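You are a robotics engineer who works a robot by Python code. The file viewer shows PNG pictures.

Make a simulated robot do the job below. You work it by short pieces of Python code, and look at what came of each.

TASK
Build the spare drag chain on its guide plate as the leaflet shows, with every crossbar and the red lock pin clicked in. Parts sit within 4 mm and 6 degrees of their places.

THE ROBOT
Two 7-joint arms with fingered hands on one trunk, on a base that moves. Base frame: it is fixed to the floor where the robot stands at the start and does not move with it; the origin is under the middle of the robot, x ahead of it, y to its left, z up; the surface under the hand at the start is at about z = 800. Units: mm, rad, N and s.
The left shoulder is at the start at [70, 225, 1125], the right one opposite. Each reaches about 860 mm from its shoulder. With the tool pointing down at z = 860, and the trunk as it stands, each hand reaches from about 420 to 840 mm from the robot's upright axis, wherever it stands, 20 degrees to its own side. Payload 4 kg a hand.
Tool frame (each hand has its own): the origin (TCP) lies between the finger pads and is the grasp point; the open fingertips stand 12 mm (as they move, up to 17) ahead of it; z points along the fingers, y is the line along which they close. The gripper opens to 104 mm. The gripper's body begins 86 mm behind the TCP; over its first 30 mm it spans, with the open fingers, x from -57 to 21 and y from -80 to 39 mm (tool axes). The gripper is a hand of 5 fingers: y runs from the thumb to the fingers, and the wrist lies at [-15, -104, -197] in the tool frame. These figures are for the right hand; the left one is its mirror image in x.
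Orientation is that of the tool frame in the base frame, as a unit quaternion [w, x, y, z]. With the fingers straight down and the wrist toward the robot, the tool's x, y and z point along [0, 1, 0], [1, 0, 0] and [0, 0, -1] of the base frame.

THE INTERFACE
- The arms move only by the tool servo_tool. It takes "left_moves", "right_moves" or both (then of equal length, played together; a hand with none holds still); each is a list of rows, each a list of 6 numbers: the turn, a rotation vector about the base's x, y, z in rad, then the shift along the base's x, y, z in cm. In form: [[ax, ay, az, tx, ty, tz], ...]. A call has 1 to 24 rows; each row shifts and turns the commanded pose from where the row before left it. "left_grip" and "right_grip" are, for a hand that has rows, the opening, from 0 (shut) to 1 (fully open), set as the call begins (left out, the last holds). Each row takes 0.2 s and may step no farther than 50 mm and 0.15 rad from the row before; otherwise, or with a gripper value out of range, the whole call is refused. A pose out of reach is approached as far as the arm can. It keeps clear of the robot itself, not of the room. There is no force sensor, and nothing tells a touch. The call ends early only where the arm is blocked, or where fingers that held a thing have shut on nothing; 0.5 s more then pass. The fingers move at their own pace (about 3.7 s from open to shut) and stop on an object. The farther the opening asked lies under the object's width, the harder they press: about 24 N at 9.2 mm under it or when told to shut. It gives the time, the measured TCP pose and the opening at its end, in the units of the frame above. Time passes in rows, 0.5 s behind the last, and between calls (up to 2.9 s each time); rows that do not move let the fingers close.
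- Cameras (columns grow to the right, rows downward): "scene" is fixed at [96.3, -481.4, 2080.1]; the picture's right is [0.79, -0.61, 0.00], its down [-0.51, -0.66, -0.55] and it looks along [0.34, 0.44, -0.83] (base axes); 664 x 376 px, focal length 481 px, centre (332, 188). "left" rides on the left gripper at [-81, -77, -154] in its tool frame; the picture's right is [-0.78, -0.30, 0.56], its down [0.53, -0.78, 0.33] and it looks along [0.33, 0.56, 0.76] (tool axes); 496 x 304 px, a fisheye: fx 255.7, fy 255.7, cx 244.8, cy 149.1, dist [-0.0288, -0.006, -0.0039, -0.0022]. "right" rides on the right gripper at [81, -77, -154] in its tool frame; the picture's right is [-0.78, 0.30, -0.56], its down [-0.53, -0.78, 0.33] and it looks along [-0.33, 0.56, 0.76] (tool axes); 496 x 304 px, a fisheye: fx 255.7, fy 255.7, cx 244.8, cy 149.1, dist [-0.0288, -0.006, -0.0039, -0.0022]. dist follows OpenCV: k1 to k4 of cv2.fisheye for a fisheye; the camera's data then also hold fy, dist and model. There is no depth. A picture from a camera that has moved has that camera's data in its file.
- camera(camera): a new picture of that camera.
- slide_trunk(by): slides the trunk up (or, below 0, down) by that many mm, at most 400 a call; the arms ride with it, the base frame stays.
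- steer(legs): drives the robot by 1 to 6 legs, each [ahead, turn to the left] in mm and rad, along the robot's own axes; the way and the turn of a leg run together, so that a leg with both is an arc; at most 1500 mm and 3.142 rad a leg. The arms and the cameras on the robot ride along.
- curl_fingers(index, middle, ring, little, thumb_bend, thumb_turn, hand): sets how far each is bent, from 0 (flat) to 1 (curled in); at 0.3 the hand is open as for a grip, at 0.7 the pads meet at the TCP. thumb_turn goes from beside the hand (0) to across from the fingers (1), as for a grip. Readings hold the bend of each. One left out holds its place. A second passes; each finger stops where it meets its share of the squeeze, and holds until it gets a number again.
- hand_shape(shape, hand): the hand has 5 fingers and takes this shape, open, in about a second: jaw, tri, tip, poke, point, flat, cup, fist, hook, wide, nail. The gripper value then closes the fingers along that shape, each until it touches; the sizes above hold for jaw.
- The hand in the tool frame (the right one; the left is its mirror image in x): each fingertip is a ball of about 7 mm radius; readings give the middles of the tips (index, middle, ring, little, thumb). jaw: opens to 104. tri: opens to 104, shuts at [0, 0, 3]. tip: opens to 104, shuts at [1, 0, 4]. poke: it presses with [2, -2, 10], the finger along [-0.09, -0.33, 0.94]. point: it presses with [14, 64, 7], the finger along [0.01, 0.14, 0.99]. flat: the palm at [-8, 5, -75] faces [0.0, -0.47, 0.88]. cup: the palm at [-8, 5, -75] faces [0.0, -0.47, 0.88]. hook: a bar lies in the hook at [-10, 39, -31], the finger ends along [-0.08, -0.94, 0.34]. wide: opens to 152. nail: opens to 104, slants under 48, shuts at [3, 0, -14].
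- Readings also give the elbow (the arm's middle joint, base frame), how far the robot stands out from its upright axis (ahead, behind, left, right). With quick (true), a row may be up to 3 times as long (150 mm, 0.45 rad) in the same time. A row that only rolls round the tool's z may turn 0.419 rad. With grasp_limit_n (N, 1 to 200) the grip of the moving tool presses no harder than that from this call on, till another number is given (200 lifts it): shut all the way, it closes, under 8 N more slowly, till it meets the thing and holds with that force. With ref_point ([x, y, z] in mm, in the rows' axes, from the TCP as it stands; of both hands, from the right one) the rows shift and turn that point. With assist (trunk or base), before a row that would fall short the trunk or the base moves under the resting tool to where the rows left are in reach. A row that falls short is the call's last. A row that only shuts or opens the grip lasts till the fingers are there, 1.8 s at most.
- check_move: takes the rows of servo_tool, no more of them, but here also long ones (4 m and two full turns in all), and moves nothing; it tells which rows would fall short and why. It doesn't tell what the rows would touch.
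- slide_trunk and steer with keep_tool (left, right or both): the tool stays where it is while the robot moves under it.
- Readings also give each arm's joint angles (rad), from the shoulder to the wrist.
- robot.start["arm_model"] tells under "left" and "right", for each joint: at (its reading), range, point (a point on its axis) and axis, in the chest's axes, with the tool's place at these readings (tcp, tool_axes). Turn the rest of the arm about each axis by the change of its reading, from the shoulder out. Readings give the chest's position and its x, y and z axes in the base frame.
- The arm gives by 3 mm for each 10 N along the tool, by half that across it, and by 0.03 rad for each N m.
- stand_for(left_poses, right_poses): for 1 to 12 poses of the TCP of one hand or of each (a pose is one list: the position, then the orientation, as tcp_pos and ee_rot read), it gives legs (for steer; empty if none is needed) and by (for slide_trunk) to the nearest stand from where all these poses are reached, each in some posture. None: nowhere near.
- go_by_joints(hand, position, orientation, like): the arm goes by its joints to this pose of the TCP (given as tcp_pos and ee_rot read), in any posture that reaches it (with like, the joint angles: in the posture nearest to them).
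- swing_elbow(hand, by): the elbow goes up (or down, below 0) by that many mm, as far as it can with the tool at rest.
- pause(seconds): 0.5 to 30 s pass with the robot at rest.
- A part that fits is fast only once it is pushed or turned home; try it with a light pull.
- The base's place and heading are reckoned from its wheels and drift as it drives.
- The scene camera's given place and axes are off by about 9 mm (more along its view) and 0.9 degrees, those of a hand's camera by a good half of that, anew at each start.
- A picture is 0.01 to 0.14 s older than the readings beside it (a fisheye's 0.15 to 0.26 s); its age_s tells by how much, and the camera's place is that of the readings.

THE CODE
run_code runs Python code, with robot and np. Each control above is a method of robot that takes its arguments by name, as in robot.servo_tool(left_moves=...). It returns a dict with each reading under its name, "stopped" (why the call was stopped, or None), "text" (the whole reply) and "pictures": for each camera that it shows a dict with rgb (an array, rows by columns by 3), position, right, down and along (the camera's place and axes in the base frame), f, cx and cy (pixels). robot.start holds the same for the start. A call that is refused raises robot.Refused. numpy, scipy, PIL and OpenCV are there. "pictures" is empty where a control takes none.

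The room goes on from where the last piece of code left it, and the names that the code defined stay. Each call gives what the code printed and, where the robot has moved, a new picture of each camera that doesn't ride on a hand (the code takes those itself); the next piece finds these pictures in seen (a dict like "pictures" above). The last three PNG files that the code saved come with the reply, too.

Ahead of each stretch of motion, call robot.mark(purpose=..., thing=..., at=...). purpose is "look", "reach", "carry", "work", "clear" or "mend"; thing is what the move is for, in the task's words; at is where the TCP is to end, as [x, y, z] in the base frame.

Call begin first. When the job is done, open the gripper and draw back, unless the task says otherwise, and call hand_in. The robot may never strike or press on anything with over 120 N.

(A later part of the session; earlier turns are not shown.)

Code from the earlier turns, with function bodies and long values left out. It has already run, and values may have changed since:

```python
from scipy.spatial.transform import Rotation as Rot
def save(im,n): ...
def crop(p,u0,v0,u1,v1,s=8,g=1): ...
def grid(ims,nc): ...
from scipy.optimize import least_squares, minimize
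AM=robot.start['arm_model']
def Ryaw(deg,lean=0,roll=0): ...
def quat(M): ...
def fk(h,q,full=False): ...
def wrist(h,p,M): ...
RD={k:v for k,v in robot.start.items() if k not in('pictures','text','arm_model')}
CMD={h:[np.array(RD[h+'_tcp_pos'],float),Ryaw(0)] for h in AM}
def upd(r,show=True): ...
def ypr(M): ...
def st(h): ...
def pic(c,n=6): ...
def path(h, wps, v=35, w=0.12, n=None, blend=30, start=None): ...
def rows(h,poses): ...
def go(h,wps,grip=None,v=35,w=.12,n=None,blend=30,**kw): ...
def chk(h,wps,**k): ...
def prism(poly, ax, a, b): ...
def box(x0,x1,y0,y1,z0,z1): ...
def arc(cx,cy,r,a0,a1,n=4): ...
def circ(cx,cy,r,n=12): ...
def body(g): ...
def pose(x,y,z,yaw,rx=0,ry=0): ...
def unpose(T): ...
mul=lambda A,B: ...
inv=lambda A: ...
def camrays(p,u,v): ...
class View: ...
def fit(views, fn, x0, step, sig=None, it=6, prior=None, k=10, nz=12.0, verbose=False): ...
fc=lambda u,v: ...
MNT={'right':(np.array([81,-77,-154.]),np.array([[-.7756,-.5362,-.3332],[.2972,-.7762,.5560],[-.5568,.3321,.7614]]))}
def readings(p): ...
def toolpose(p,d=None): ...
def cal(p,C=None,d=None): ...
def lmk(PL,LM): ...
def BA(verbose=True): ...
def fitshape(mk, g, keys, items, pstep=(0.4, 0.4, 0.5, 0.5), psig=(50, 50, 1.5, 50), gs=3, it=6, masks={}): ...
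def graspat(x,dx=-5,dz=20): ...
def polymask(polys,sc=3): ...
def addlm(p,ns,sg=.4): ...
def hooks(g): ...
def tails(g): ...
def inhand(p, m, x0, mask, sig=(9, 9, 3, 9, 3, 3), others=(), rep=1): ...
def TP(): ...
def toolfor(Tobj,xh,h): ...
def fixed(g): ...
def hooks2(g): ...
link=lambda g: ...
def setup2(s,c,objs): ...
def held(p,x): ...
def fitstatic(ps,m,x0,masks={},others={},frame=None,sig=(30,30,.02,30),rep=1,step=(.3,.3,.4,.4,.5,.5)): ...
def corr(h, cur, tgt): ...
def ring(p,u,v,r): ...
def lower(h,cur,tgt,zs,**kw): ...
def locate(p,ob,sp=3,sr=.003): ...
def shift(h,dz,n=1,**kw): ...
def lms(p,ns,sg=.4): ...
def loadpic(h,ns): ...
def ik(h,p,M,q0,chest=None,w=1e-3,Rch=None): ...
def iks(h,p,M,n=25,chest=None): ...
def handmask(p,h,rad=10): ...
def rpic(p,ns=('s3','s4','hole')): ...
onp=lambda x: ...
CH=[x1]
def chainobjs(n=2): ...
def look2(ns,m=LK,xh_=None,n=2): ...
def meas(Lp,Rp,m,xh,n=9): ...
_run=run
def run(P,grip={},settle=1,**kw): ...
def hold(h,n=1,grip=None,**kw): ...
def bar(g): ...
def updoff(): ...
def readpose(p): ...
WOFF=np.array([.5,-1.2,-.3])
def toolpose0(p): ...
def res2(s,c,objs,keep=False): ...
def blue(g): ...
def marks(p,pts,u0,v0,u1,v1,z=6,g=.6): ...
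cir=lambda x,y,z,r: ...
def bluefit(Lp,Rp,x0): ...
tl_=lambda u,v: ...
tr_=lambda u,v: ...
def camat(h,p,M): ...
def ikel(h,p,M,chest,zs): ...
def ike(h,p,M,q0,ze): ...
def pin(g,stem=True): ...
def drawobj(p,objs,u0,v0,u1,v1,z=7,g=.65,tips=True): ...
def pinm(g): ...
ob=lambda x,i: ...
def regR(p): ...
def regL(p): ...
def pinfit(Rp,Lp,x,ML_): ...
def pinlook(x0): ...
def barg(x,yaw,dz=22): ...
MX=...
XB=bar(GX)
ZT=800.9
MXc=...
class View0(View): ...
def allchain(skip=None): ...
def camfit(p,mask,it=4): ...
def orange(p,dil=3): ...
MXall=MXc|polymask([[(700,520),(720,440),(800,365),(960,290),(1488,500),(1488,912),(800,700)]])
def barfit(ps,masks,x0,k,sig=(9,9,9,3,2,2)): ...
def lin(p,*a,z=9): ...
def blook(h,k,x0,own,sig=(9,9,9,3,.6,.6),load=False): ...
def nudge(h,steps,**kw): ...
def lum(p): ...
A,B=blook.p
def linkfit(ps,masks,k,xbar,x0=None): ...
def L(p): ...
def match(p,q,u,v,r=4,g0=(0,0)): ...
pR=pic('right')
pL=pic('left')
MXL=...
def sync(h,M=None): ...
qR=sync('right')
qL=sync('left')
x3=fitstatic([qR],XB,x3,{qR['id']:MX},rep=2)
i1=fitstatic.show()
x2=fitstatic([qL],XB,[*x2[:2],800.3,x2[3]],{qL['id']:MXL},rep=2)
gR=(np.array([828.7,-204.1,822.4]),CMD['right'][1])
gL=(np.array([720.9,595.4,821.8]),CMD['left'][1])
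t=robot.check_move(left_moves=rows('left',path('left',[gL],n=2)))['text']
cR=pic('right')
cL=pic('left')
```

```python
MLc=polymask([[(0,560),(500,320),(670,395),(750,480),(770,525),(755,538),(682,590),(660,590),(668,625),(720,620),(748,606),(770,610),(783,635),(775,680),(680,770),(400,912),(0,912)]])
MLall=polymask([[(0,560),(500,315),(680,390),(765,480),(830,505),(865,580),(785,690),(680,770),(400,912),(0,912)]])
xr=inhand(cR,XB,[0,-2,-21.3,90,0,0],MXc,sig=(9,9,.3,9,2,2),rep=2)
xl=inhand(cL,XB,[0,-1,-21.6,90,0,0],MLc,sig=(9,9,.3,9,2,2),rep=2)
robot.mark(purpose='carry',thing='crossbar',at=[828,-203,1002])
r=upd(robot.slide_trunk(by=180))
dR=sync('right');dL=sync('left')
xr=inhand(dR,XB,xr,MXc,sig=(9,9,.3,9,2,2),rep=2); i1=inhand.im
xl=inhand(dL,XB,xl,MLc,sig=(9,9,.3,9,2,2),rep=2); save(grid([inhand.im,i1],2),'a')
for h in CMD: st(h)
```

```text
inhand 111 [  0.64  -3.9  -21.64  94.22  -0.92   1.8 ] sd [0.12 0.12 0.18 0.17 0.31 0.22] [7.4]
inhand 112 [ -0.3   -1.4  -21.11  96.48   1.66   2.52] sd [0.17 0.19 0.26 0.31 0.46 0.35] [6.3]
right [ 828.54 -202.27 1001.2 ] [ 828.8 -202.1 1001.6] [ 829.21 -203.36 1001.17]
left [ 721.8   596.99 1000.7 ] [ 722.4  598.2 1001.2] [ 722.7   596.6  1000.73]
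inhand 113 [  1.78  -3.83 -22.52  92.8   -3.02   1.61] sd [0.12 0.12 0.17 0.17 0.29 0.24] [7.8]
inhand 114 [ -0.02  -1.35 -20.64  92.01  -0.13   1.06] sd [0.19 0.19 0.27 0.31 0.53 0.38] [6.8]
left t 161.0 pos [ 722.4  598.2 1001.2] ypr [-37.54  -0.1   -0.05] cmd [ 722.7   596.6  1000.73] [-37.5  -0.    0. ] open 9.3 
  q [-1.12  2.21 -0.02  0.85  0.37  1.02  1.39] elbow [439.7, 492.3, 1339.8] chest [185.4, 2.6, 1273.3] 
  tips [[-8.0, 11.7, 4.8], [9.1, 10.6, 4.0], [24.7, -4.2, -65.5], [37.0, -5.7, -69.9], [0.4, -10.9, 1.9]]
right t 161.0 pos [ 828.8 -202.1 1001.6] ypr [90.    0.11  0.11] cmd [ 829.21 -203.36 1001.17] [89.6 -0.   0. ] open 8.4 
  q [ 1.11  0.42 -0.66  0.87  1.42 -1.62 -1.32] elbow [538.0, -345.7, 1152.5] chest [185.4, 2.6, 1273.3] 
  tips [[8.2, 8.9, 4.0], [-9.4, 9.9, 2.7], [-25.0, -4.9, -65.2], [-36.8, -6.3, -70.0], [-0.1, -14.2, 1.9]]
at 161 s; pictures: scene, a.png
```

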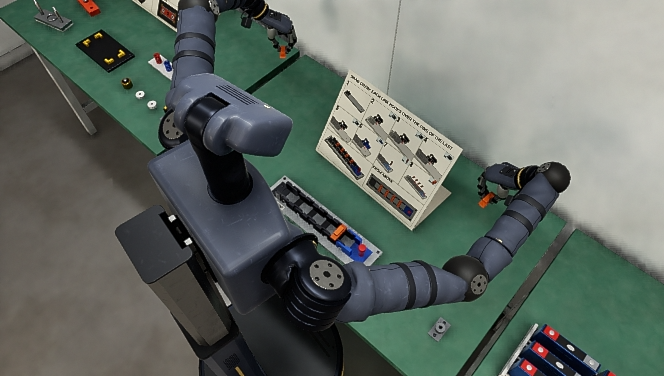

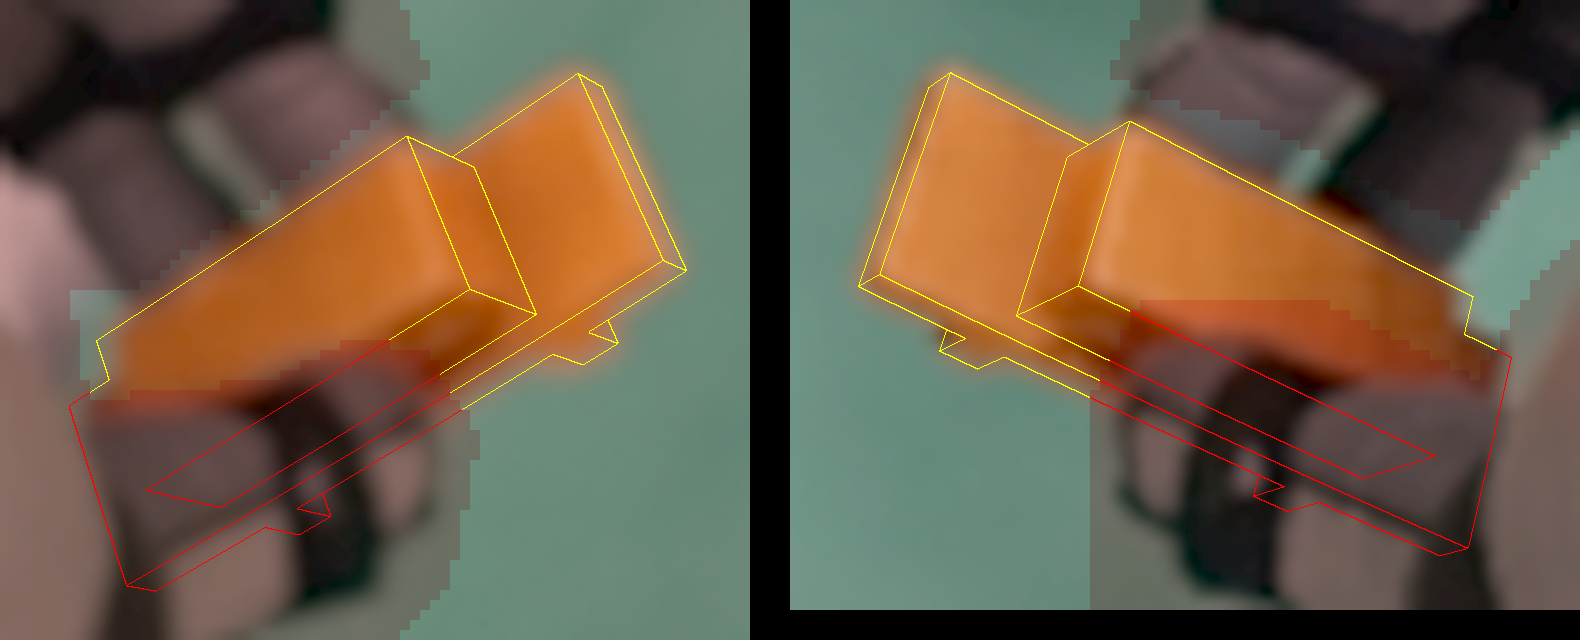

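```python
def thumbmask(p,h):
    # thumb hides part of the bar: everything below its top edge
    if h=='left': return polymask([[(0,560),(480,520),(620,540),(668,622),(720,620),(748,606),(770,610),(783,635),(775,680),(680,770),(400,912),(0,912)]])
    return polymask([[(1488,560),(1000,490),(860,540),(802,618),(745,616),(722,604),(700,608),(686,630),(692,680),(790,770),(1080,912),(1488,912)]])
MLt=thumbmask(dL,'left');MRt=thumbmask(dR,'right')
xr=inhand(dR,XB,[.6,-3.5,-21.5,94,0,0],MRt,sig=(9,9,.2,9,1,1),rep=2); i1=inhand.im
xl=inhand(dL,XB,[0,-1.3,-21.5,94,0,0],MLt,sig=(9,9,.2,9,1,1),rep=2); save(grid([inhand.im,i1],2),'a')
gR=toolfor(onp([CH[2][0],CH[2][1]-.4,36,180+CH[2][3]]),[*xr[:4],0,0],'right'); gL2=toolfor(onp([CH[1][0],CH[1][1]-.4,36,CH[1][3]]),[*xl[:4],0,0],'left')
gL=(onp([20,75,88,0])[0],gL2[1]); print(gR[0],ypr(gR[1]),gL[0],gL2[0],ypr(gL[1]))
WR=[([610,-170,975],None),(gR[0]+[0,-5,55],gR[1]),gR]; WL=[([580,410,970],Ryaw(-60)),gL]
chk('right',WR);chk('left',WL);chk('left',WL+[gL2,(gL2[0]-[0,0,25],None)])
```

```text
inhand 113 [  1.73  -4.11 -21.76  92.68  -3.61   1.7 ] sd [0.1  0.11 0.15 0.16 0.27 0.22] [8.0]
inhand 114 [  0.08  -0.9  -21.35  91.43  -1.18   0.65] sd [0.18 0.18 0.19 0.31 0.49 0.42] [6.9]
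[491.09  75.23 870.74] [97.69 -0.    0.  ] [540.26 229.89 900.98] [483.1  125.82 870.33] [-80.93  -0.     0.  ]
every row is in reach
right fingertips at the last pose, as now bent (base frame): [[481.0, 84.0, 868.0], [498.0, 87.0, 869.0], [516.0, 74.0, 937.0], [528.0, 75.0, 942.0], [492.0, 62.0, 870.0]]
every row is in reach
left fingertips at the last pose, as now bent (base frame): [[533.0, 217.0, 898.0], [549.0, 221.0, 898.0], [563.0, 238.0, 968.0], [574.0, 242.0, 972.0], [538.0, 241.0, 900.0]]
left hand would fall short: row 16, 17, 18, 19 (row 16: joint 1 at its end (1 is at the shoulder); short by 32.0 mm and 0.0 rad; another posture of the arm reaches the last pose; with assist the robot looks for a place from which the rows are in reach)
left fingertips at the last pose, as now bent (base frame): [[475.0, 113.0, 843.0], [492.0, 117.0, 843.0], [505.0, 134.0, 913.0], [517.0, 138.0, 917.0], [481.0, 137.0, 845.0]]
at 161 s; pictures: scene, a.png
```

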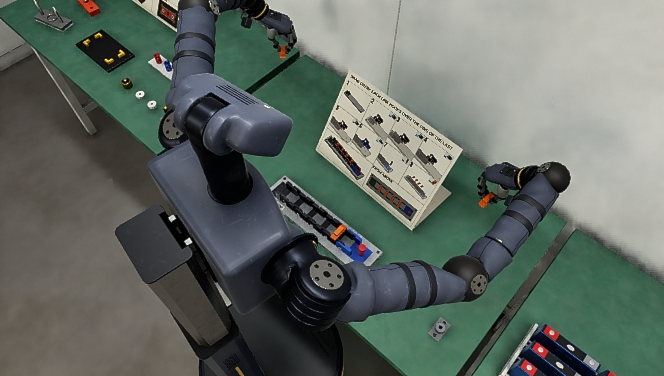

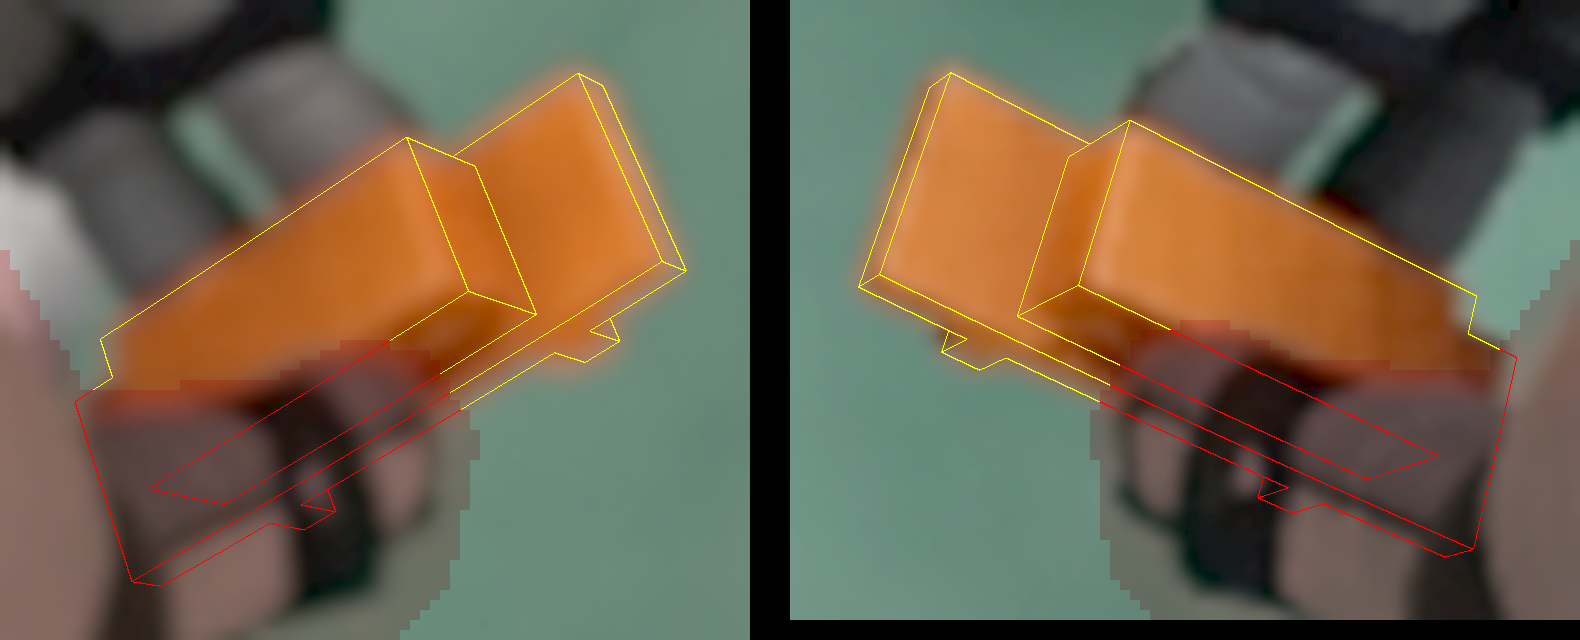

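```python
ch=np.array(RD['chest position'])
gL1=toolfor(onp([CH[0][0],CH[0][1]-.4,23,CH[0][3]]),[*xl[:4],0,0],'left'); gX1=(np.array([348.7,260.2,822]),Ryaw(-140.7))
for nm,g in(('wait',gL),('l2',gL2),('l1',gL1),('X1',gX1)):
    print(nm); ikel('left',*g,ch,[1020,1080,1140,1200])
```

```text
wait
   ez 1020
   ez 1080
   ez 1140
   ez 1200
l2
   ez 1020
   ez 1080
   ez 1140
   ez 1200
l1
   ez 1020
   ez 1080
   ez 1140
   ez 1200
X1
   ez 1020
   ez 1080
   ez 1140
   ez 1200
at 161 s; pictures: none, as the robot has not moved
```

```python
for nm,g in(('wait',gL),('l2',gL2),('l1',gL1),('X1',gX1)):
    print(nm); ikel('left',*g,ch,[-280,-220,-150,-80,0])
```

```text
wait
   ez -280 [-0.08  0.56  0.03  2.11 -1.95  1.65  2.14] [-0.08  0.56  0.03  2.11  1.19 -1.65 -1.  ]
   ez -220 [-0.05  0.85 -0.17  2.11 -1.8   1.35  2.24] [-0.05  0.85 -0.17  2.11  1.35 -1.35 -0.91]
   ez -150 [ 0.11  1.12 -0.48  2.11 -1.67  1.06  2.29] [ 0.11  1.12 -0.48  2.11  1.48 -1.06 -0.86]
   ez -80 [ 0.64  1.3  -1.14  2.11 -1.53  0.79  2.3 ] [ 0.64  1.3  -1.14  2.11  1.61 -0.79 -0.85]
   ez 0 [ 1.68  1.24 -2.34  2.11 -1.31  0.47  2.22] [ 1.68  1.24 -2.34  2.11  1.83 -0.47 -0.93]
l2
   ez -280 [-0.15  0.58 -0.34  2.27  0.95 -1.4  -0.75] [-0.15  0.58 -0.34  2.27 -2.2   1.4   2.39]
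   ez -220 [ 0.07  0.87 -0.67  2.27 -2.12  1.1   2.6 ] [ 0.07  0.87 -0.67  2.27  1.02 -1.1  -0.55]
   ez -150 [ 0.52  1.06 -1.21  2.27 -2.11  0.81  2.81] [ 0.52  1.06 -1.21  2.27  1.03 -0.81 -0.33]
   ez -80 [ 1.14  1.06 -1.92  2.27  0.94 -0.55 -0.06]
   ez 0 [ 1.64  0.83 -2.53  2.27 -2.76  0.29 -2.43] [ 1.64  0.83 -2.53  2.27  0.38 -0.29  0.71]
l1
   ez -280 [-0.31  0.51 -0.07  2.25  1.03 -1.48 -1.  ] [-0.31  0.51 -0.07  2.25 -2.11  1.48  2.14]
   ez -220 [-0.23  0.85 -0.31  2.25 -2.    1.16  2.32] [-0.23  0.85 -0.31  2.25  1.14 -1.16 -0.82]
   ez -150 [ 0.07  1.13 -0.75  2.25 -1.95  0.84  2.48] [ 0.07  1.13 -0.75  2.25  1.19 -0.84 -0.66]
   ez -80 [ 0.87  1.25 -1.67  2.25 -1.96  0.54  2.67] [ 0.87  1.25 -1.67  2.24  1.18 -0.54 -0.47]
   ez 0
X1
   ez -280
   ez -220 [-0.47  0.78 -0.13  2.2  -1.94  1.74  1.24] [-0.47  0.78 -0.13  2.2   1.2  -1.74 -1.9 ]
   ez -150 [-0.27  1.12 -0.51  2.2  -1.77  1.37  1.35] [-0.27  1.12 -0.51  2.2   1.37 -1.37 -1.8 ]
   ez -80 [ 0.67  1.32 -1.63  2.2  -1.62  1.    1.4 ] [ 0.67  1.32 -1.63  2.2   1.52 -1.   -1.74]
   ez 0
at 161 s; pictures: none, as the robot has not moved
```

```python
q0=np.array(RD['left_joint angles'])
for q1 in([-0.05,0.85,-0.17,2.11,-1.8,1.35,2.24],[0.11,1.12,-0.48,2.11,-1.67,1.06,2.29],[0.11,1.12,-0.48,2.11,1.48,-1.06,-0.86]):
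    print()
    for s in np.linspace(0,1,11):
        p,M=fk('left',q0+(np.array(q1)-q0)*s); print((p+ch).round(),ypr(M).round())
```

```text
[ 724.  595. 1001.] [-38.  -0.  -0.]
[648. 597. 977.] [-38.   3.  -8.]
[581. 580. 951.] [-40.   6. -16.]
[526. 549. 927.] [-44.   6. -23.]
[485. 508. 905.] [-49.   6. -28.]
[459. 462. 886.] [-56.   4. -31.]
[447. 414. 872.] [-63.   2. -31.]
[451. 367. 863.] [-69.   0. -27.]
[470. 320. 862.] [-75.  -0. -21.]
[501. 274. 873.] [-79.  -0. -11.]
[541. 230. 900.] [-81.   0.  -0.]

[ 724.  595. 1001.] [-38.  -0.  -0.]
[656. 603. 982.] [-37.   5.  -6.]
[595. 594. 960.] [-38.   8. -12.]
[543. 571. 936.] [-41.  10. -18.]
[505. 536. 913.] [-45.  11. -22.]
[479. 493. 893.] [-51.  10. -25.]
[468. 446. 876.] [-57.   9. -26.]
[471. 395. 866.] [-64.   7. -24.]
[486. 343. 865.] [-70.   4. -18.]
[511. 288. 876.] [-76.   2. -10.]
[541. 233. 901.] [-81.   0.   0.]

[ 724.  595. 1001.] [-38.  -0.  -0.]
[ 723.  632. 1001.] [-34.  -6.  10.]
[711. 662. 992.] [-29. -10.  18.]
[690. 678. 971.] [-23. -11.  23.]
[666. 673. 939.] [-19.  -9.  25.]
[641. 642. 902.] [-16.  -4.  24.]
[621. 584. 868.] [-19.   2.  20.]
[605. 504. 847.] [-27.   7.  14.]
[589. 411. 845.] [-41.   8.   7.]
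[569. 316. 864.] [-59.   6.   1.]
[541. 232. 901.] [-81.   0.   0.]
at 161 s; pictures: none, as the robot has not moved
```

```python
gL=(onp([20,75,100,0])[0],gL2[1])
robot.mark(purpose='carry',thing='crossbar',at=[float(v) for v in gL[0]])
r=upd(robot.go_by_joints(hand='left',position=[float(v) for v in gL[0]],orientation=[float(v) for v in quat(gL[1])],like=[0.05,1.05,-0.38,2.11,-1.7,1.15,2.28]))
CMD['left']=[gL[0].copy(),gL[1].copy()]; st('left')
robot.mark(purpose='carry',thing='crossbar',at=[float(v) for v in gR[0]])
r=run({'right':path('right',WR[:2]+[(gR[0]+[0,0,6],None)])+[gR]},settle=2)
A=pic('right');B=pic('left'); save(grid([crop(A,0,0,496,304,2,.6),crop(B,0,0,496,304,2,.6)],2),'a')
```

```text
Traceback (most recent call last):
  File "code116", line 3, in <module>
    r=upd(robot.go_by_joints(hand='left',position=[float(v) for v in gL[0]],orientation=[float(v) for v in quat(gL[1])],like=[0.05,1.05,-0.38,2.11,-1.7,1.15,2.28]))
          ~~~~~~~~~~~~~~~~~~^^^^^^^^^^^^^^^^^^^^^^^^^^^^^^^^^^^^^^^^^^^^^^^^^^^^^^^^^^^^^^^^^^^^^^^^^^^^^^^^^^^^^^^^^^^^^^^^^^^^^^^^^^^^^^^^^^^^^^^^^^^^^^^^^^^^^^^
Refused: it found no way there; nothing moved
at 161 s; pictures: scene
```

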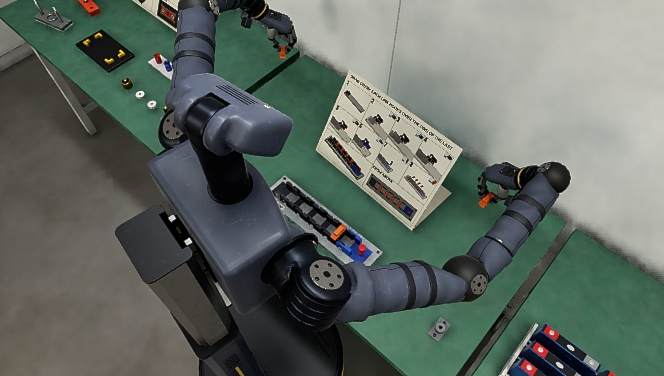

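```python
def chk2(h,wps,**k):
    po=path(h,wps,**k)
    if len(po)>24: po=path(h,wps,**{**k,'n':24})
    return robot.check_move(**{h+'_moves':rows(h,po)})['text'].split('\n')[0][:150]
for w,y in (([520,540,900],-50),([500,480,920],-50),([560,480,900],-60),([560,480,920],-80),([600,420,930],-80),([580,410,970],-85),([520,440,1000],-60)):
    print(w,y,chk2('left',[(w,Ryaw(y)),gL,gL2,(gL2[0]-[0,0,25],None)]))
```

```text
[520, 540, 900] -50 left hand would fall short: row 19, 20, 21, 22 (row 19: joint 1 at its end (1 is at the shoulder); short by 22.0 mm and 0.0 rad; another posture of th
[500, 480, 920] -50 left hand would fall short: row 18, 19, 20, 21 (row 18: joint 1 at its end (1 is at the shoulder); short by 21.0 mm and 0.0 rad; another posture of th
[560, 480, 900] -60 left hand would fall short: row 17, 18, 19, 20 (row 17: joint 1 at its end (1 is at the shoulder); short by 23.0 mm and 0.0 rad; another posture of th
[560, 480, 920] -80 left hand would fall short: row 17, 18, 19, 20 (row 17: joint 1 at its end (1 is at the shoulder); short by 23.0 mm and 0.0 rad; another posture of th
[600, 420, 930] -80 left hand would fall short: row 17, 18, 19 (row 17: joint 1, 2 at its end (1 is at the shoulder); short by 33.0 mm and 0.0 rad; another posture of the
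[580, 410, 970] -85 left hand would fall short: row 16, 17, 18, 19 (row 16: joint 1 at its end (1 is at the shoulder); short by 22.0 mm and 0.0 rad; another posture of th
[520, 440, 1000] -60 left hand would fall short: row 18, 19, 20 (row 18: joint 1, 2 at its end (1 is at the shoulder); short by 30.0 mm and 0.0 rad; another posture of the
at 161 s; pictures: scene
```

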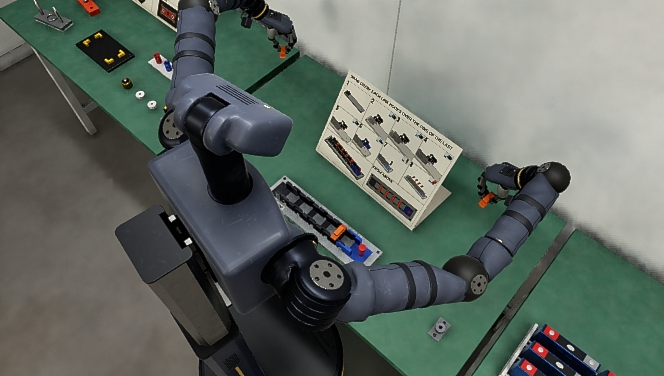

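```python
robot.mark(purpose='carry',thing='crossbar',at=[float(v) for v in gL[0]])
done=False
for P_,y in (([555,290,960],-76),([570,380,965],-66),([590,460,975],-56)):
    q1,c=ike('left',np.array(P_,float),Ryaw(y),np.array([0.05,1.05,-0.38,2.11,-1.7,1.15,2.28]),-150); print(P_,q1,c)
    print([tuple((fk('left',q0+(q1-q0)*s)[0]+ch).round().astype(int).tolist()) for s in np.linspace(0,1,7)])
    try:
        r=upd(robot.go_by_joints(hand='left',position=[float(v) for v in P_],orientation=[float(v) for v in quat(Ryaw(y))],like=[float(v) for v in q1]))
        CMD['left']=[np.array(P_,float),Ryaw(y)]; st('left'); done=True; break
    except robot.Refused as e: print(e)
if done: print(chk2('left',[gL,gL2,(gL2[0]-[0,0,25],None)]))
```

```text
[555, 290, 960] [-0.08  1.1  -0.02  2.1  -1.54  1.28  2.26] 7.593624483072021e-29
[(724, 595, 1001), (630, 576, 975), (560, 528, 952), (516, 467, 935), (502, 405, 927), (517, 346, 932), (555, 290, 960)]
it found no way there; nothing moved
[570, 380, 965] [-0.26  1.08  0.28  1.93 -1.49  1.35  2.16] 3.0827431144197686e-19
[(724, 595, 1001), (642, 575, 980), (581, 535, 963), (543, 489, 952), (529, 445, 945), (539, 409, 948), (570, 380, 965)]
it found no way there; nothing moved
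[590, 460, 975] [-0.23  1.08  0.39  1.72 -1.49  1.41  2.12] 1.901660073447696e-24
[(724, 595, 1001), (653, 584, 991), (600, 557, 981), (567, 525, 972), (555, 496, 965), (564, 474, 964), (590, 460, 975)]
it found no way there; nothing moved
at 161 s; pictures: scene
```

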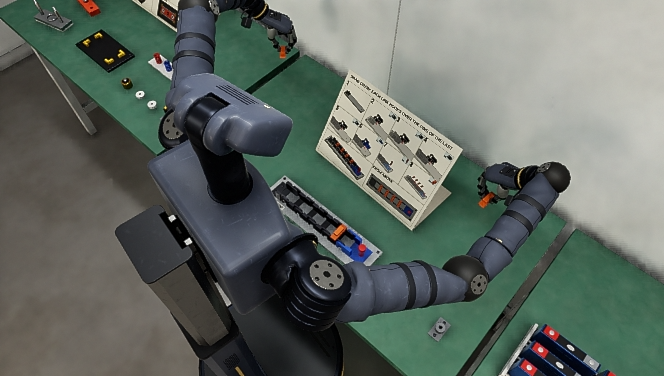

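```python
print(quat(Ryaw(-37.5)),RD['left_ee_rot'])
rg=np.array(AM['left']['range'])
def iksing(p,M,q1):
    def res(z):
        q=np.r_[q1,np.pi/2,z]; a,B=fk('left',q); return np.r_[(a+ch-p)/200,Rot.from_matrix(B@M.T).as_rotvec()*3]
    s=least_squares(res,[0,1.8,-1,1,2]); return s.x,np.linalg.norm(s.fun)*200
for y in (320,350,380,410,440,470):
    print(y,*iksing(np.array([585,y,960.]),Ryaw(-62),-.3))
for qq in([-0.98,1.31,0.74,1.86,-1.09,0.78,2.13],):
    q1,c=ike('left',np.array([585,420,965.]),Ryaw(-60),np.array(qq),-50); print(q1,c)
    for s in np.linspace(0,1,7):
        p,M=fk('left',q0+(np.array(q1)-q0)*s); print((p+ch).round(),ypr(M).round())
print(np.array(AM['left']['axis']),np.array(AM['left']['point']),AM['left']['at'])
```

```text
[0.0, 0.8968727415326884, 0.4422886902190013, 0.0] [0.001, 0.897, 0.442, 0.0]
320 [-0.08  2.07 -1.27  0.72  2.31] 15.480336230823397
350 [-0.08  1.99 -1.18  0.76  2.19] 4.426786193013675
380 [-0.08  1.89 -1.1   0.8   2.07] 4.179783835490278
410 [-0.08  1.8  -1.02  0.86  1.96] 10.130320293477215
440 [-0.07  1.7  -0.95  0.91  1.85] 13.274957649192764
470 [-0.07  1.59 -0.89  0.97  1.75] 13.542068445731466
[-0.6   1.4   0.38  1.82 -1.19  1.01  2.06] 1.1417808260898465e-22
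[ 724.  595. 1001.] [-38.  -0.  -0.]
[664. 575. 974.] [-39.   2.  -8.]
[618. 543. 956.] [-43.   3. -14.]
[588. 508. 947.] [-48.   3. -16.]
[573. 474. 944.] [-53.   2. -15.]
[572. 444. 950.] [-57.   1.  -9.]
[585. 420. 965.] [-60.   0.   0.]
[[ 0.   -1.   -0.  ]
 [ 0.95 -0.    0.32]
 [ 0.07 -0.97 -0.21]
 [ 0.48  0.22 -0.85]
 [-0.84  0.39 -0.38]
 [-0.31 -0.92 -0.24]
 [-0.6  -0.    0.8 ]] [[ 69.8 154.8   0.1]
 [ 69.8 224.8   0.1]
 [ 62.9 321.3  21. ]
 [ 64.  545.7  79.4]
 [152.2 525.4 124.6]
 [329.3 444.1 205.1]
 [362.4 444.1 161.2]] [0.32254, 1.79437, 0.19234, 1.9333, 1.72299, -1.36851, 0.40439]
at 161 s; pictures: none, as the robot has not moved
```

```python
WL=[([600,440,972],Ryaw(-55)),([585,362,958],Ryaw(-62))]
print(chk2('left',WL))
PR=path('right',WR[:2]+[(gR[0]+[0,0,6],None)])+[gR]
robot.mark(purpose='carry',thing='crossbar',at=[float(v) for v in gR[0]])
r=run({'right':PR,'left':path('left',WL,n=len(PR))},settle=0)
robot.mark(purpose='carry',thing='crossbar',at=[float(v) for v in gL[0]])
try:
    r=upd(robot.go_by_joints(hand='left',position=[float(v) for v in gL[0]],orientation=[float(v) for v in quat(gL[1])],like=[0.11,1.12,-0.48,2.11,-1.67,1.06,2.29]))
    CMD['left']=[gL[0].copy(),gL[1].copy()]; st('left')
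except robot.Refused as e: print(e)
print(chk2('left',[gL,gL2,(gL2[0]-[0,0,25],None)]))
```

```text
every row is in reach
>> ["left joints allow a turn about the tool's z of: [6.283, -1.222]", "right joints allow a turn about the tool's z of: [1.745, -3.316]"]
right t 165.3 pos [490.2  75.2 870. ] ypr [98.02 -0.01  0.11] cmd [491.09  75.23 870.74] [97.69 -0.    0.  ] open 9.2 
  q [ 0.44  0.29 -1.07  1.97  0.86 -1.32 -0.49] elbow [402.0, -303.0, 988.9] chest [184.9, 2.5, 1273.4] 
  tips [[8.2, 8.9, 4.0], [-10.3, 10.9, 2.9], [-25.2, -4.4, -64.5], [-36.8, -6.3, -70.0], [-0.5, -14.2, 1.8]]
left t 165.3 pos [584.  362.  958.1] ypr [-61.98   0.08   0.14] cmd [585. 362. 958.] [-62.  -0.   0.] open 9.3 
  q [-0.62  2.18 -0.23  1.95  0.15  0.42  1.11] elbow [377.5, 501.8, 1410.8] chest [184.9, 2.5, 1273.4] 
  tips [[-7.4, 11.8, 4.4], [9.1, 10.6, 4.0], [24.7, -4.2, -65.5], [37.0, -5.7, -69.9], [0.6, -12.7, 2.1]]
left t 168.6 pos [540.8 229.5 913. ] ypr [-81.17  -0.23  -0.02] cmd [540.26 229.89 912.98] [-80.93  -0.     0.  ] open 8.9 
  q [ 0.13  1.13 -0.48  2.12 -1.64  1.07  2.29] elbow [288.2, 522.2, 1130.1] chest [185.1, 1.3, 1274.8] 
  tips [[-9.4, 10.1, 2.8], [6.6, 10.9, 3.6], [24.7, -4.2, -65.5], [37.0, -5.7, -69.9], [1.2, -12.4, 2.8]]
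every row is in reach
at 169 s; pictures: scene
```

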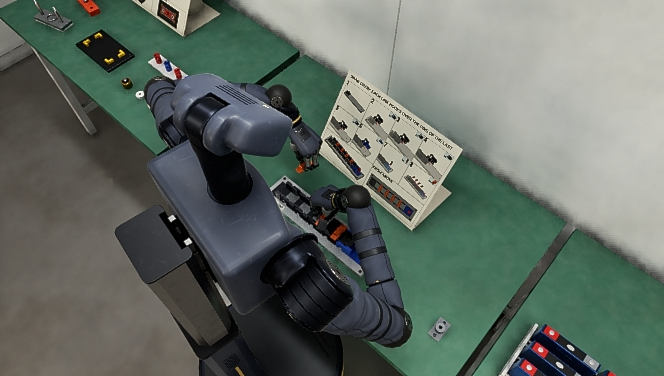

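```python
B=pic('left'); B['d']=np.zeros(6); toolpose(B)
camfit(B,MLall|orange(B)|handmask(B,'right',15),it=5);camfit(B,MLall|orange(B)|handmask(B,'right',15),it=3); save(camfit.show(z=5),'c')
blook.ref['left']=B; blook.mask['left']=MLall; blook.d=np.array([0,-.003,.001,-.5,1.5,0])
xb=blook('right',2,[CH[2][0],.6,36,180,0,0],(MRt,MXall))
xb=blook('right',2,xb,(MRt,MXall))
save(grid([crop(p,0,0,496,304,2,.6) for p in blook.p],2),'b')
```

```text
cam 115 d [-0.14  0.07  0.02] [-0.99  0.55 -0.01] tool-cmd [-0.2  -0.44 -0.57] [12.4]
cam 115 d [-0.12  0.02  0.07] [-1.12  0.65  0.06] tool-cmd [-0.34 -0.33 -0.5 ] [12.3]
cam 116 d [-0.18 -0.19  0.12] [-1.3   1.23  0.56] tool-cmd [-1.44  0.19 -0.07] [10.6]
cam 117 d [-0.12  0.02  0.07] [-1.12  0.65  0.06] tool-cmd [-0.34 -0.33 -0.5 ] [12.5]
bar [167.2   -1.73  35.67 184.32   0.44   2.79] sd [0.1  0.07 0.11 0.17 0.24 0.26] [6.4, 10.3] link [167.6   1.    1.1   0.1]
cam 118 d [-0.18 -0.19  0.12] [-1.3   1.23  0.56] tool-cmd [-1.44  0.19 -0.07] [10.4]
cam 119 d [-0.12  0.02  0.07] [-1.12  0.65  0.06] tool-cmd [-0.34 -0.33 -0.5 ] [11.8]
bar [167.63  -1.72  35.94 183.87   0.18   3.74] sd [0.1  0.07 0.11 0.18 0.25 0.27] [6.1, 9.7] link [167.6   1.    1.1   0.1]
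at 169 s; pictures: c.png, a.png, b.png
```

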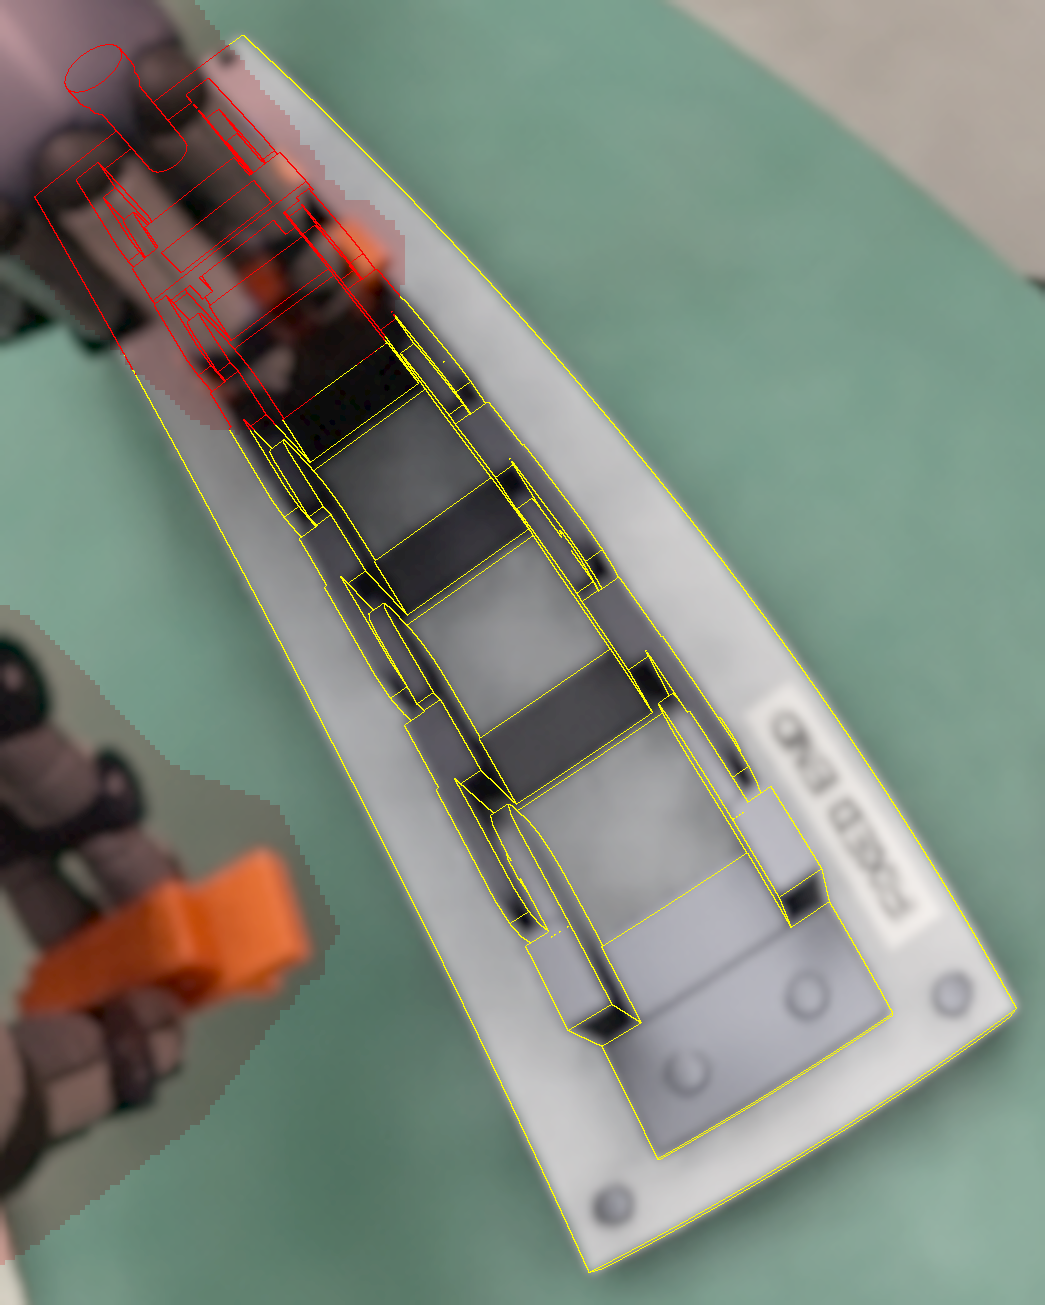

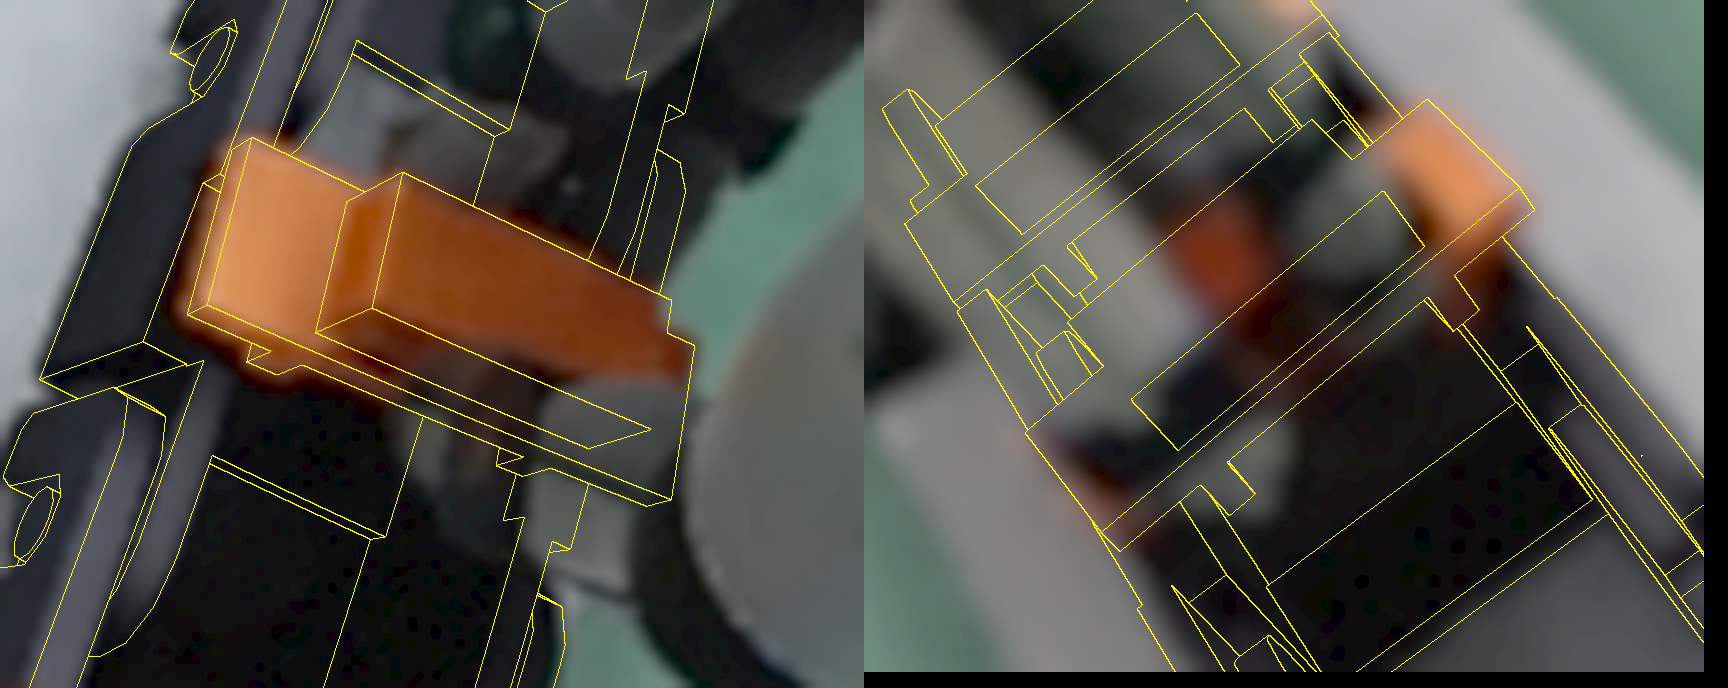

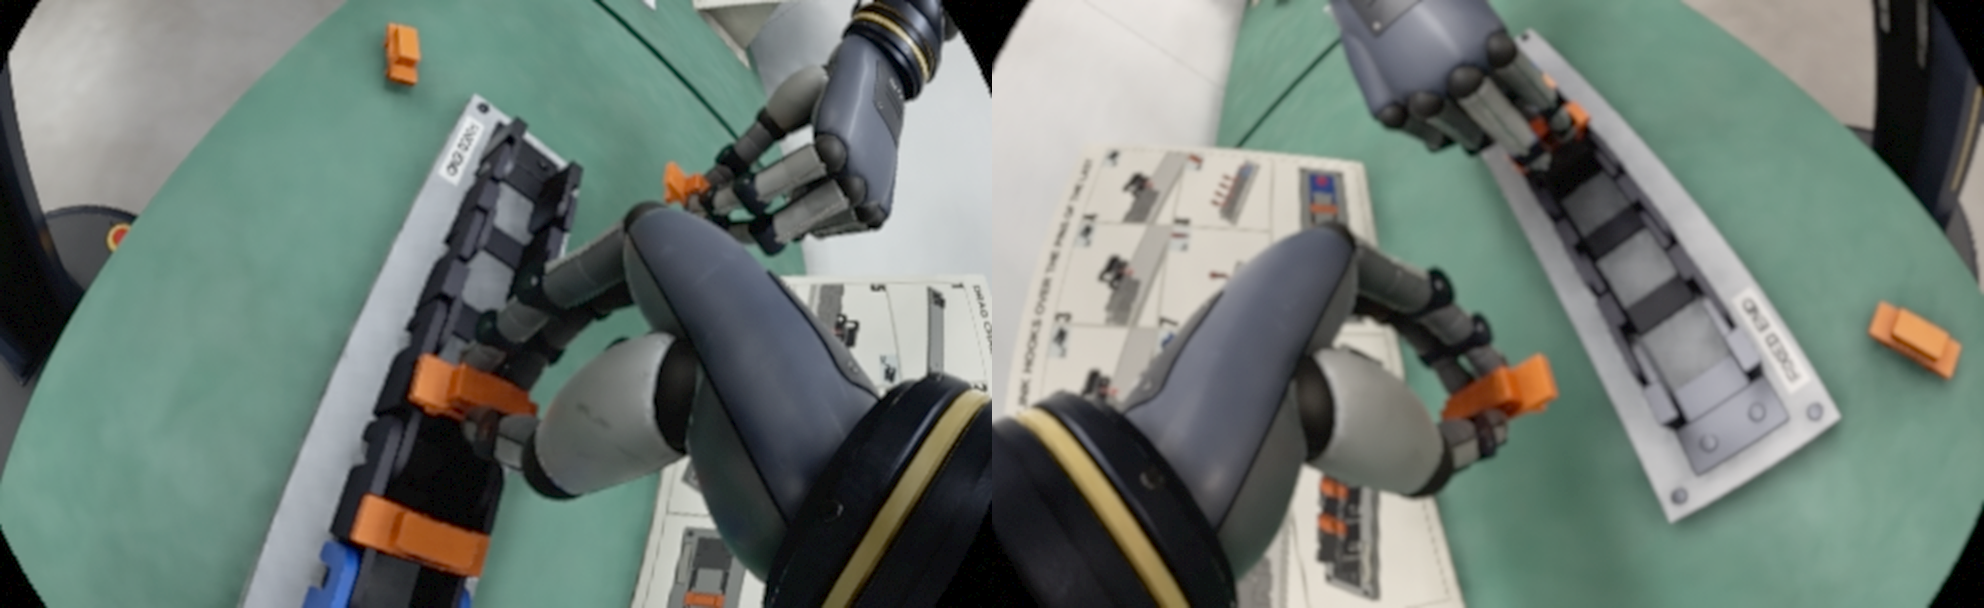

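```python
lk=linkfit(blook.p,[MXc,handmask(blook.p[1],'right',8)],2,xb)
cur=[167.5,-1.72,35.8,184,0.3,3.0]; tg=[167.7,0.7,31,180.2,0.3,0.5]
P=[corr('right',cur,[*tg[:2],z,*tg[3:]]) for z in (33.5,30.8)]
robot.mark(purpose='carry',thing='crossbar',at=[float(v) for v in P[-1][0]])
run({'right':P},settle=2)
xb=blook('right',2,tg,(MRt,MXall))
lk=linkfit(blook.p,[MXc,handmask(blook.p[1],'right',8)],2,xb); save(barfit.raw,'b')
```

```text
link [167.84  -0.52   1.01   0.65  -1.8    1.04] sd [0.13 0.08 0.2  0.11 0.18 0.32] [14.5, 6.1] bar in link [-0.85 -2.29 34.86]
>> ["right joints allow a turn about the tool's z of: [1.571, -3.316]"]
right t 169.8 pos [492.2  75.5 866.5] ypr [94.12 -2.41  0.14] cmd [493.95  74.51 865.9 ] [93.88 -2.48  0.29] open 8.0 
  q [ 0.4   0.32 -1.04  1.98  0.84 -1.26 -0.47] elbow [389.6, -308.5, 982.2] chest [185.0, 1.1, 1274.8] 
  tips [[10.1, 8.7, 4.1], [-10.3, 10.9, 2.9], [-25.2, -4.4, -64.5], [-36.8, -6.3, -70.0], [0.5, -13.7, 1.7]]
cam 120 d [-0.24 -0.15  0.13] [-0.55  1.38  0.52] tool-cmd [-1.69  1.19  0.62] [10.8]
cam 121 d [-0.13  0.06  0.05] [-1.45  0.51  0.34] tool-cmd [-0.67 -0.47 -0.22] [12.1]
bar [166.93  -0.03  30.5  178.81   2.01   2.42] sd [0.09 0.05 0.09 0.14 0.16 0.25] [6.9, 7.1] link [167.6   1.    1.1   0.1]
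link [168.09  -0.58   1.4    0.62  -1.75  -0.06] sd [0.11 0.07 0.17 0.1  0.16 0.26] [14.9, 6.2] bar in link [-1.12 -0.33 29.11]
at 170 s; pictures: scene, a.png, b.png
```

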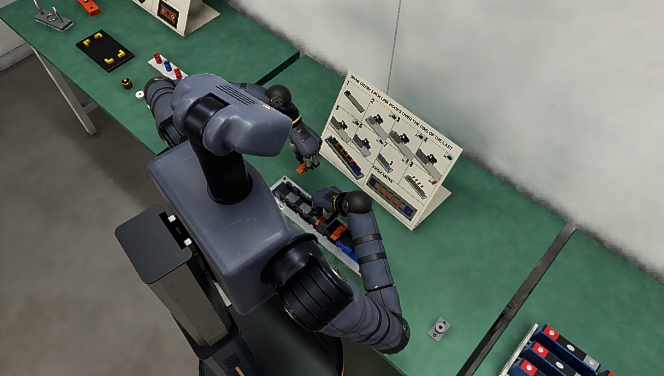

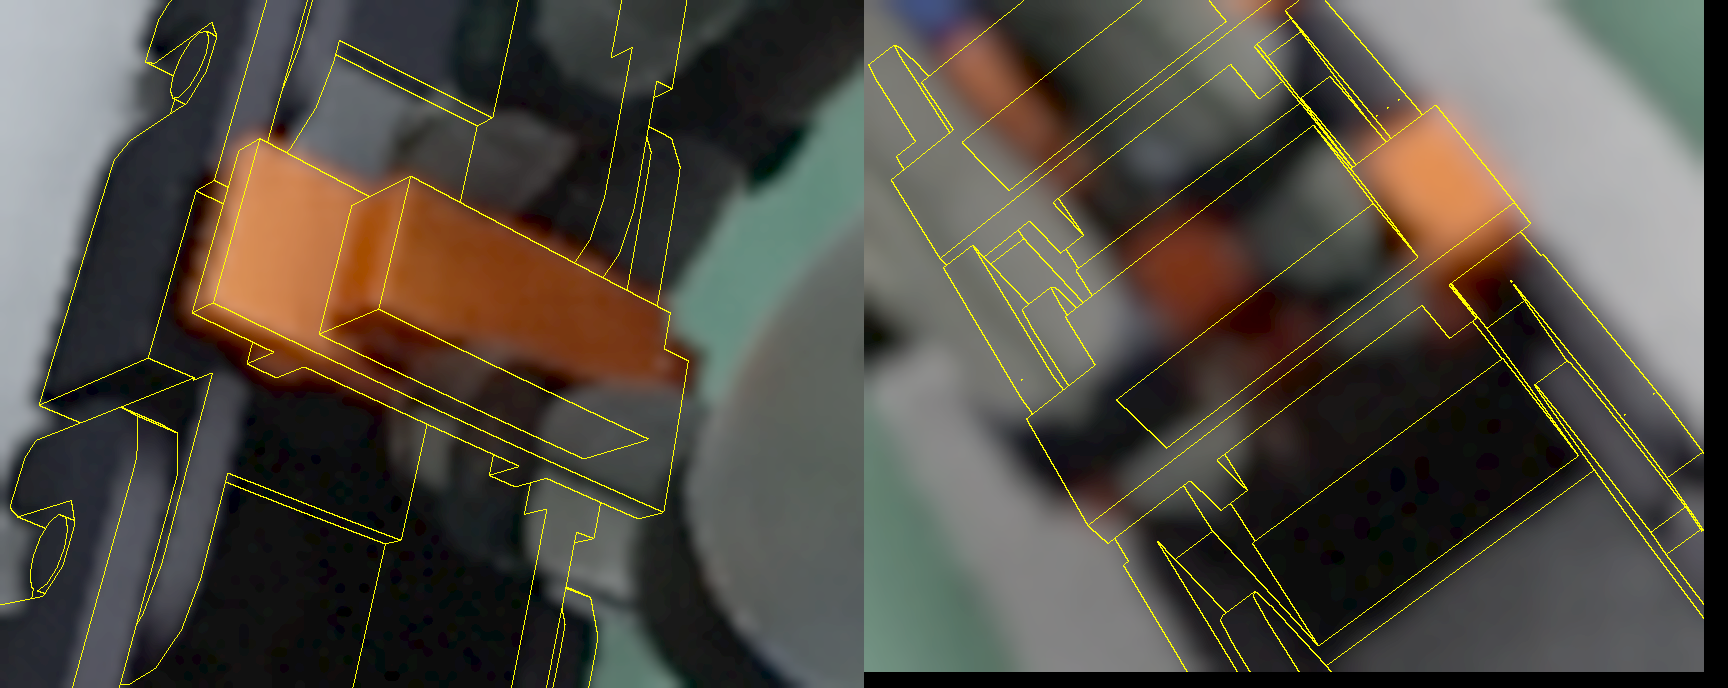

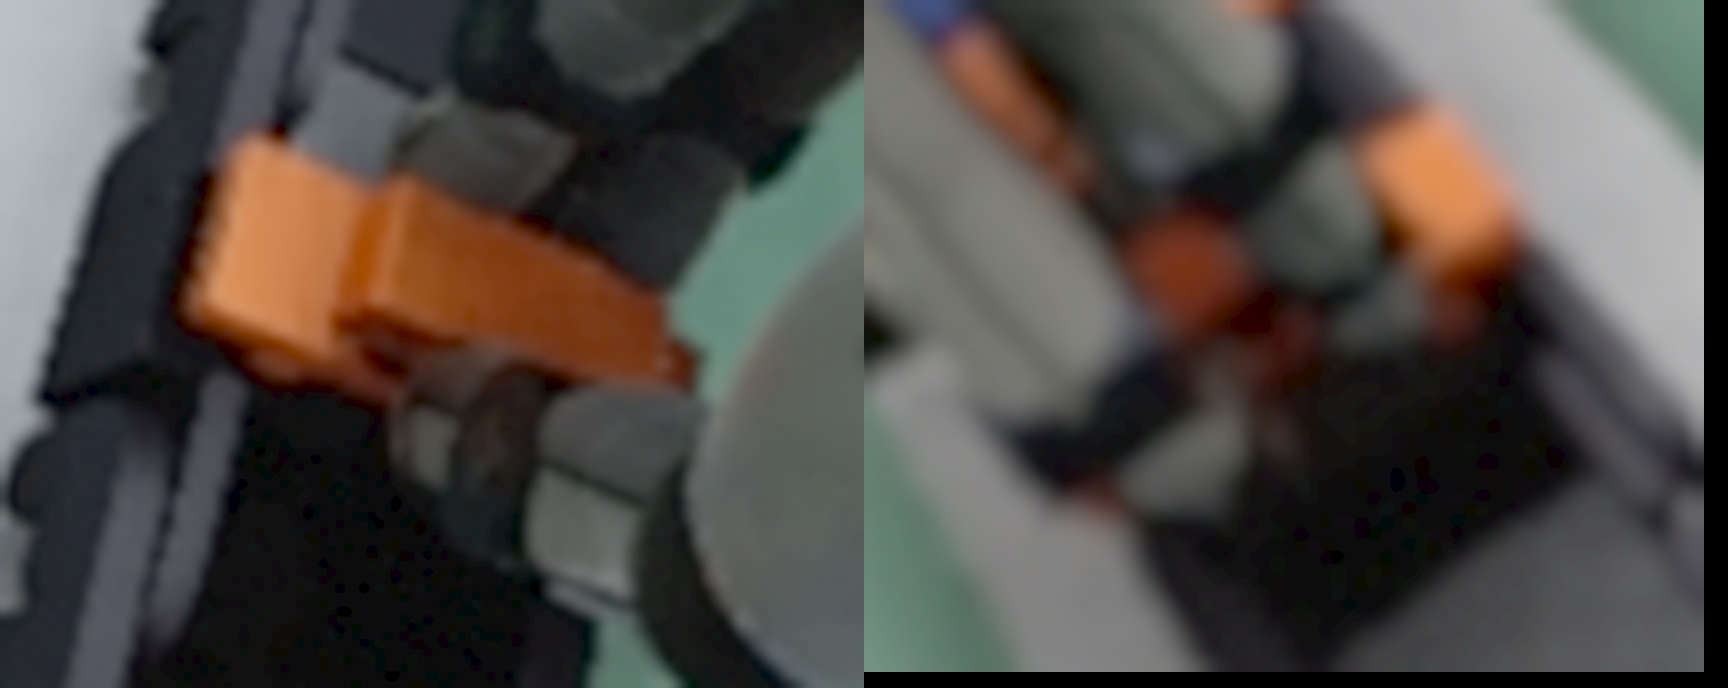

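```python
CH[2]=(167.9,0.4,1.1,0.4)
tg=[168.2,0.0,26,180.2,1.0,1.2]
P=[corr('right',xb,[*tg[:2],z,*tg[3:]]) for z in (28.8,26.2)]
robot.mark(purpose='carry',thing='crossbar',at=[float(v) for v in P[-1][0]])
run({'right':P},settle=2)
xb=blook('right',2,tg,(MRt,MXall))
lk=linkfit(blook.p,[MXc,handmask(blook.p[1],'right',8)],2,xb); save(barfit.raw,'b')
```

```text
>> ["right joints allow a turn about the tool's z of: [1.571, -3.316]"]
right t 170.7 pos [492.8  74.4 862.4] ypr [95.64 -3.88 -0.54] cmd [493.84  72.76 861.67] [95.35 -3.79 -0.61] open 8.1 
  q [ 0.37  0.33 -1.03  1.97  0.86 -1.22 -0.54] elbow [381.4, -312.0, 981.1] chest [186.5, 1.5, 1275.0] 
  tips [[10.1, 8.7, 4.1], [-10.3, 10.9, 2.9], [-25.2, -4.4, -64.5], [-36.8, -6.3, -70.0], [0.5, -13.7, 1.7]]
cam 122 d [-0.25 -0.12  0.08] [-1.14  0.84  1.05] tool-cmd [-1.9   0.99  0.99] [10.3]
cam 123 d [-0.17  0.   -0.  ] [-1.61  0.48  0.44] tool-cmd [-0.82 -0.5  -0.12] [12.0]
bar [167.47  -0.2   26.38 180.54   0.54  -0.09] sd [0.1  0.07 0.1  0.15 0.21 0.25] [6.8, 9.8] link (167.9, 0.4, 1.1, 0.4)
link [168.04  -0.34   1.68   0.67  -1.61  -0.49] sd [0.11 0.07 0.15 0.09 0.14 0.22] [13.7, 7.0] bar in link [-0.36 -0.55 24.7 ]
at 171 s; pictures: scene, a.png, b.png
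```

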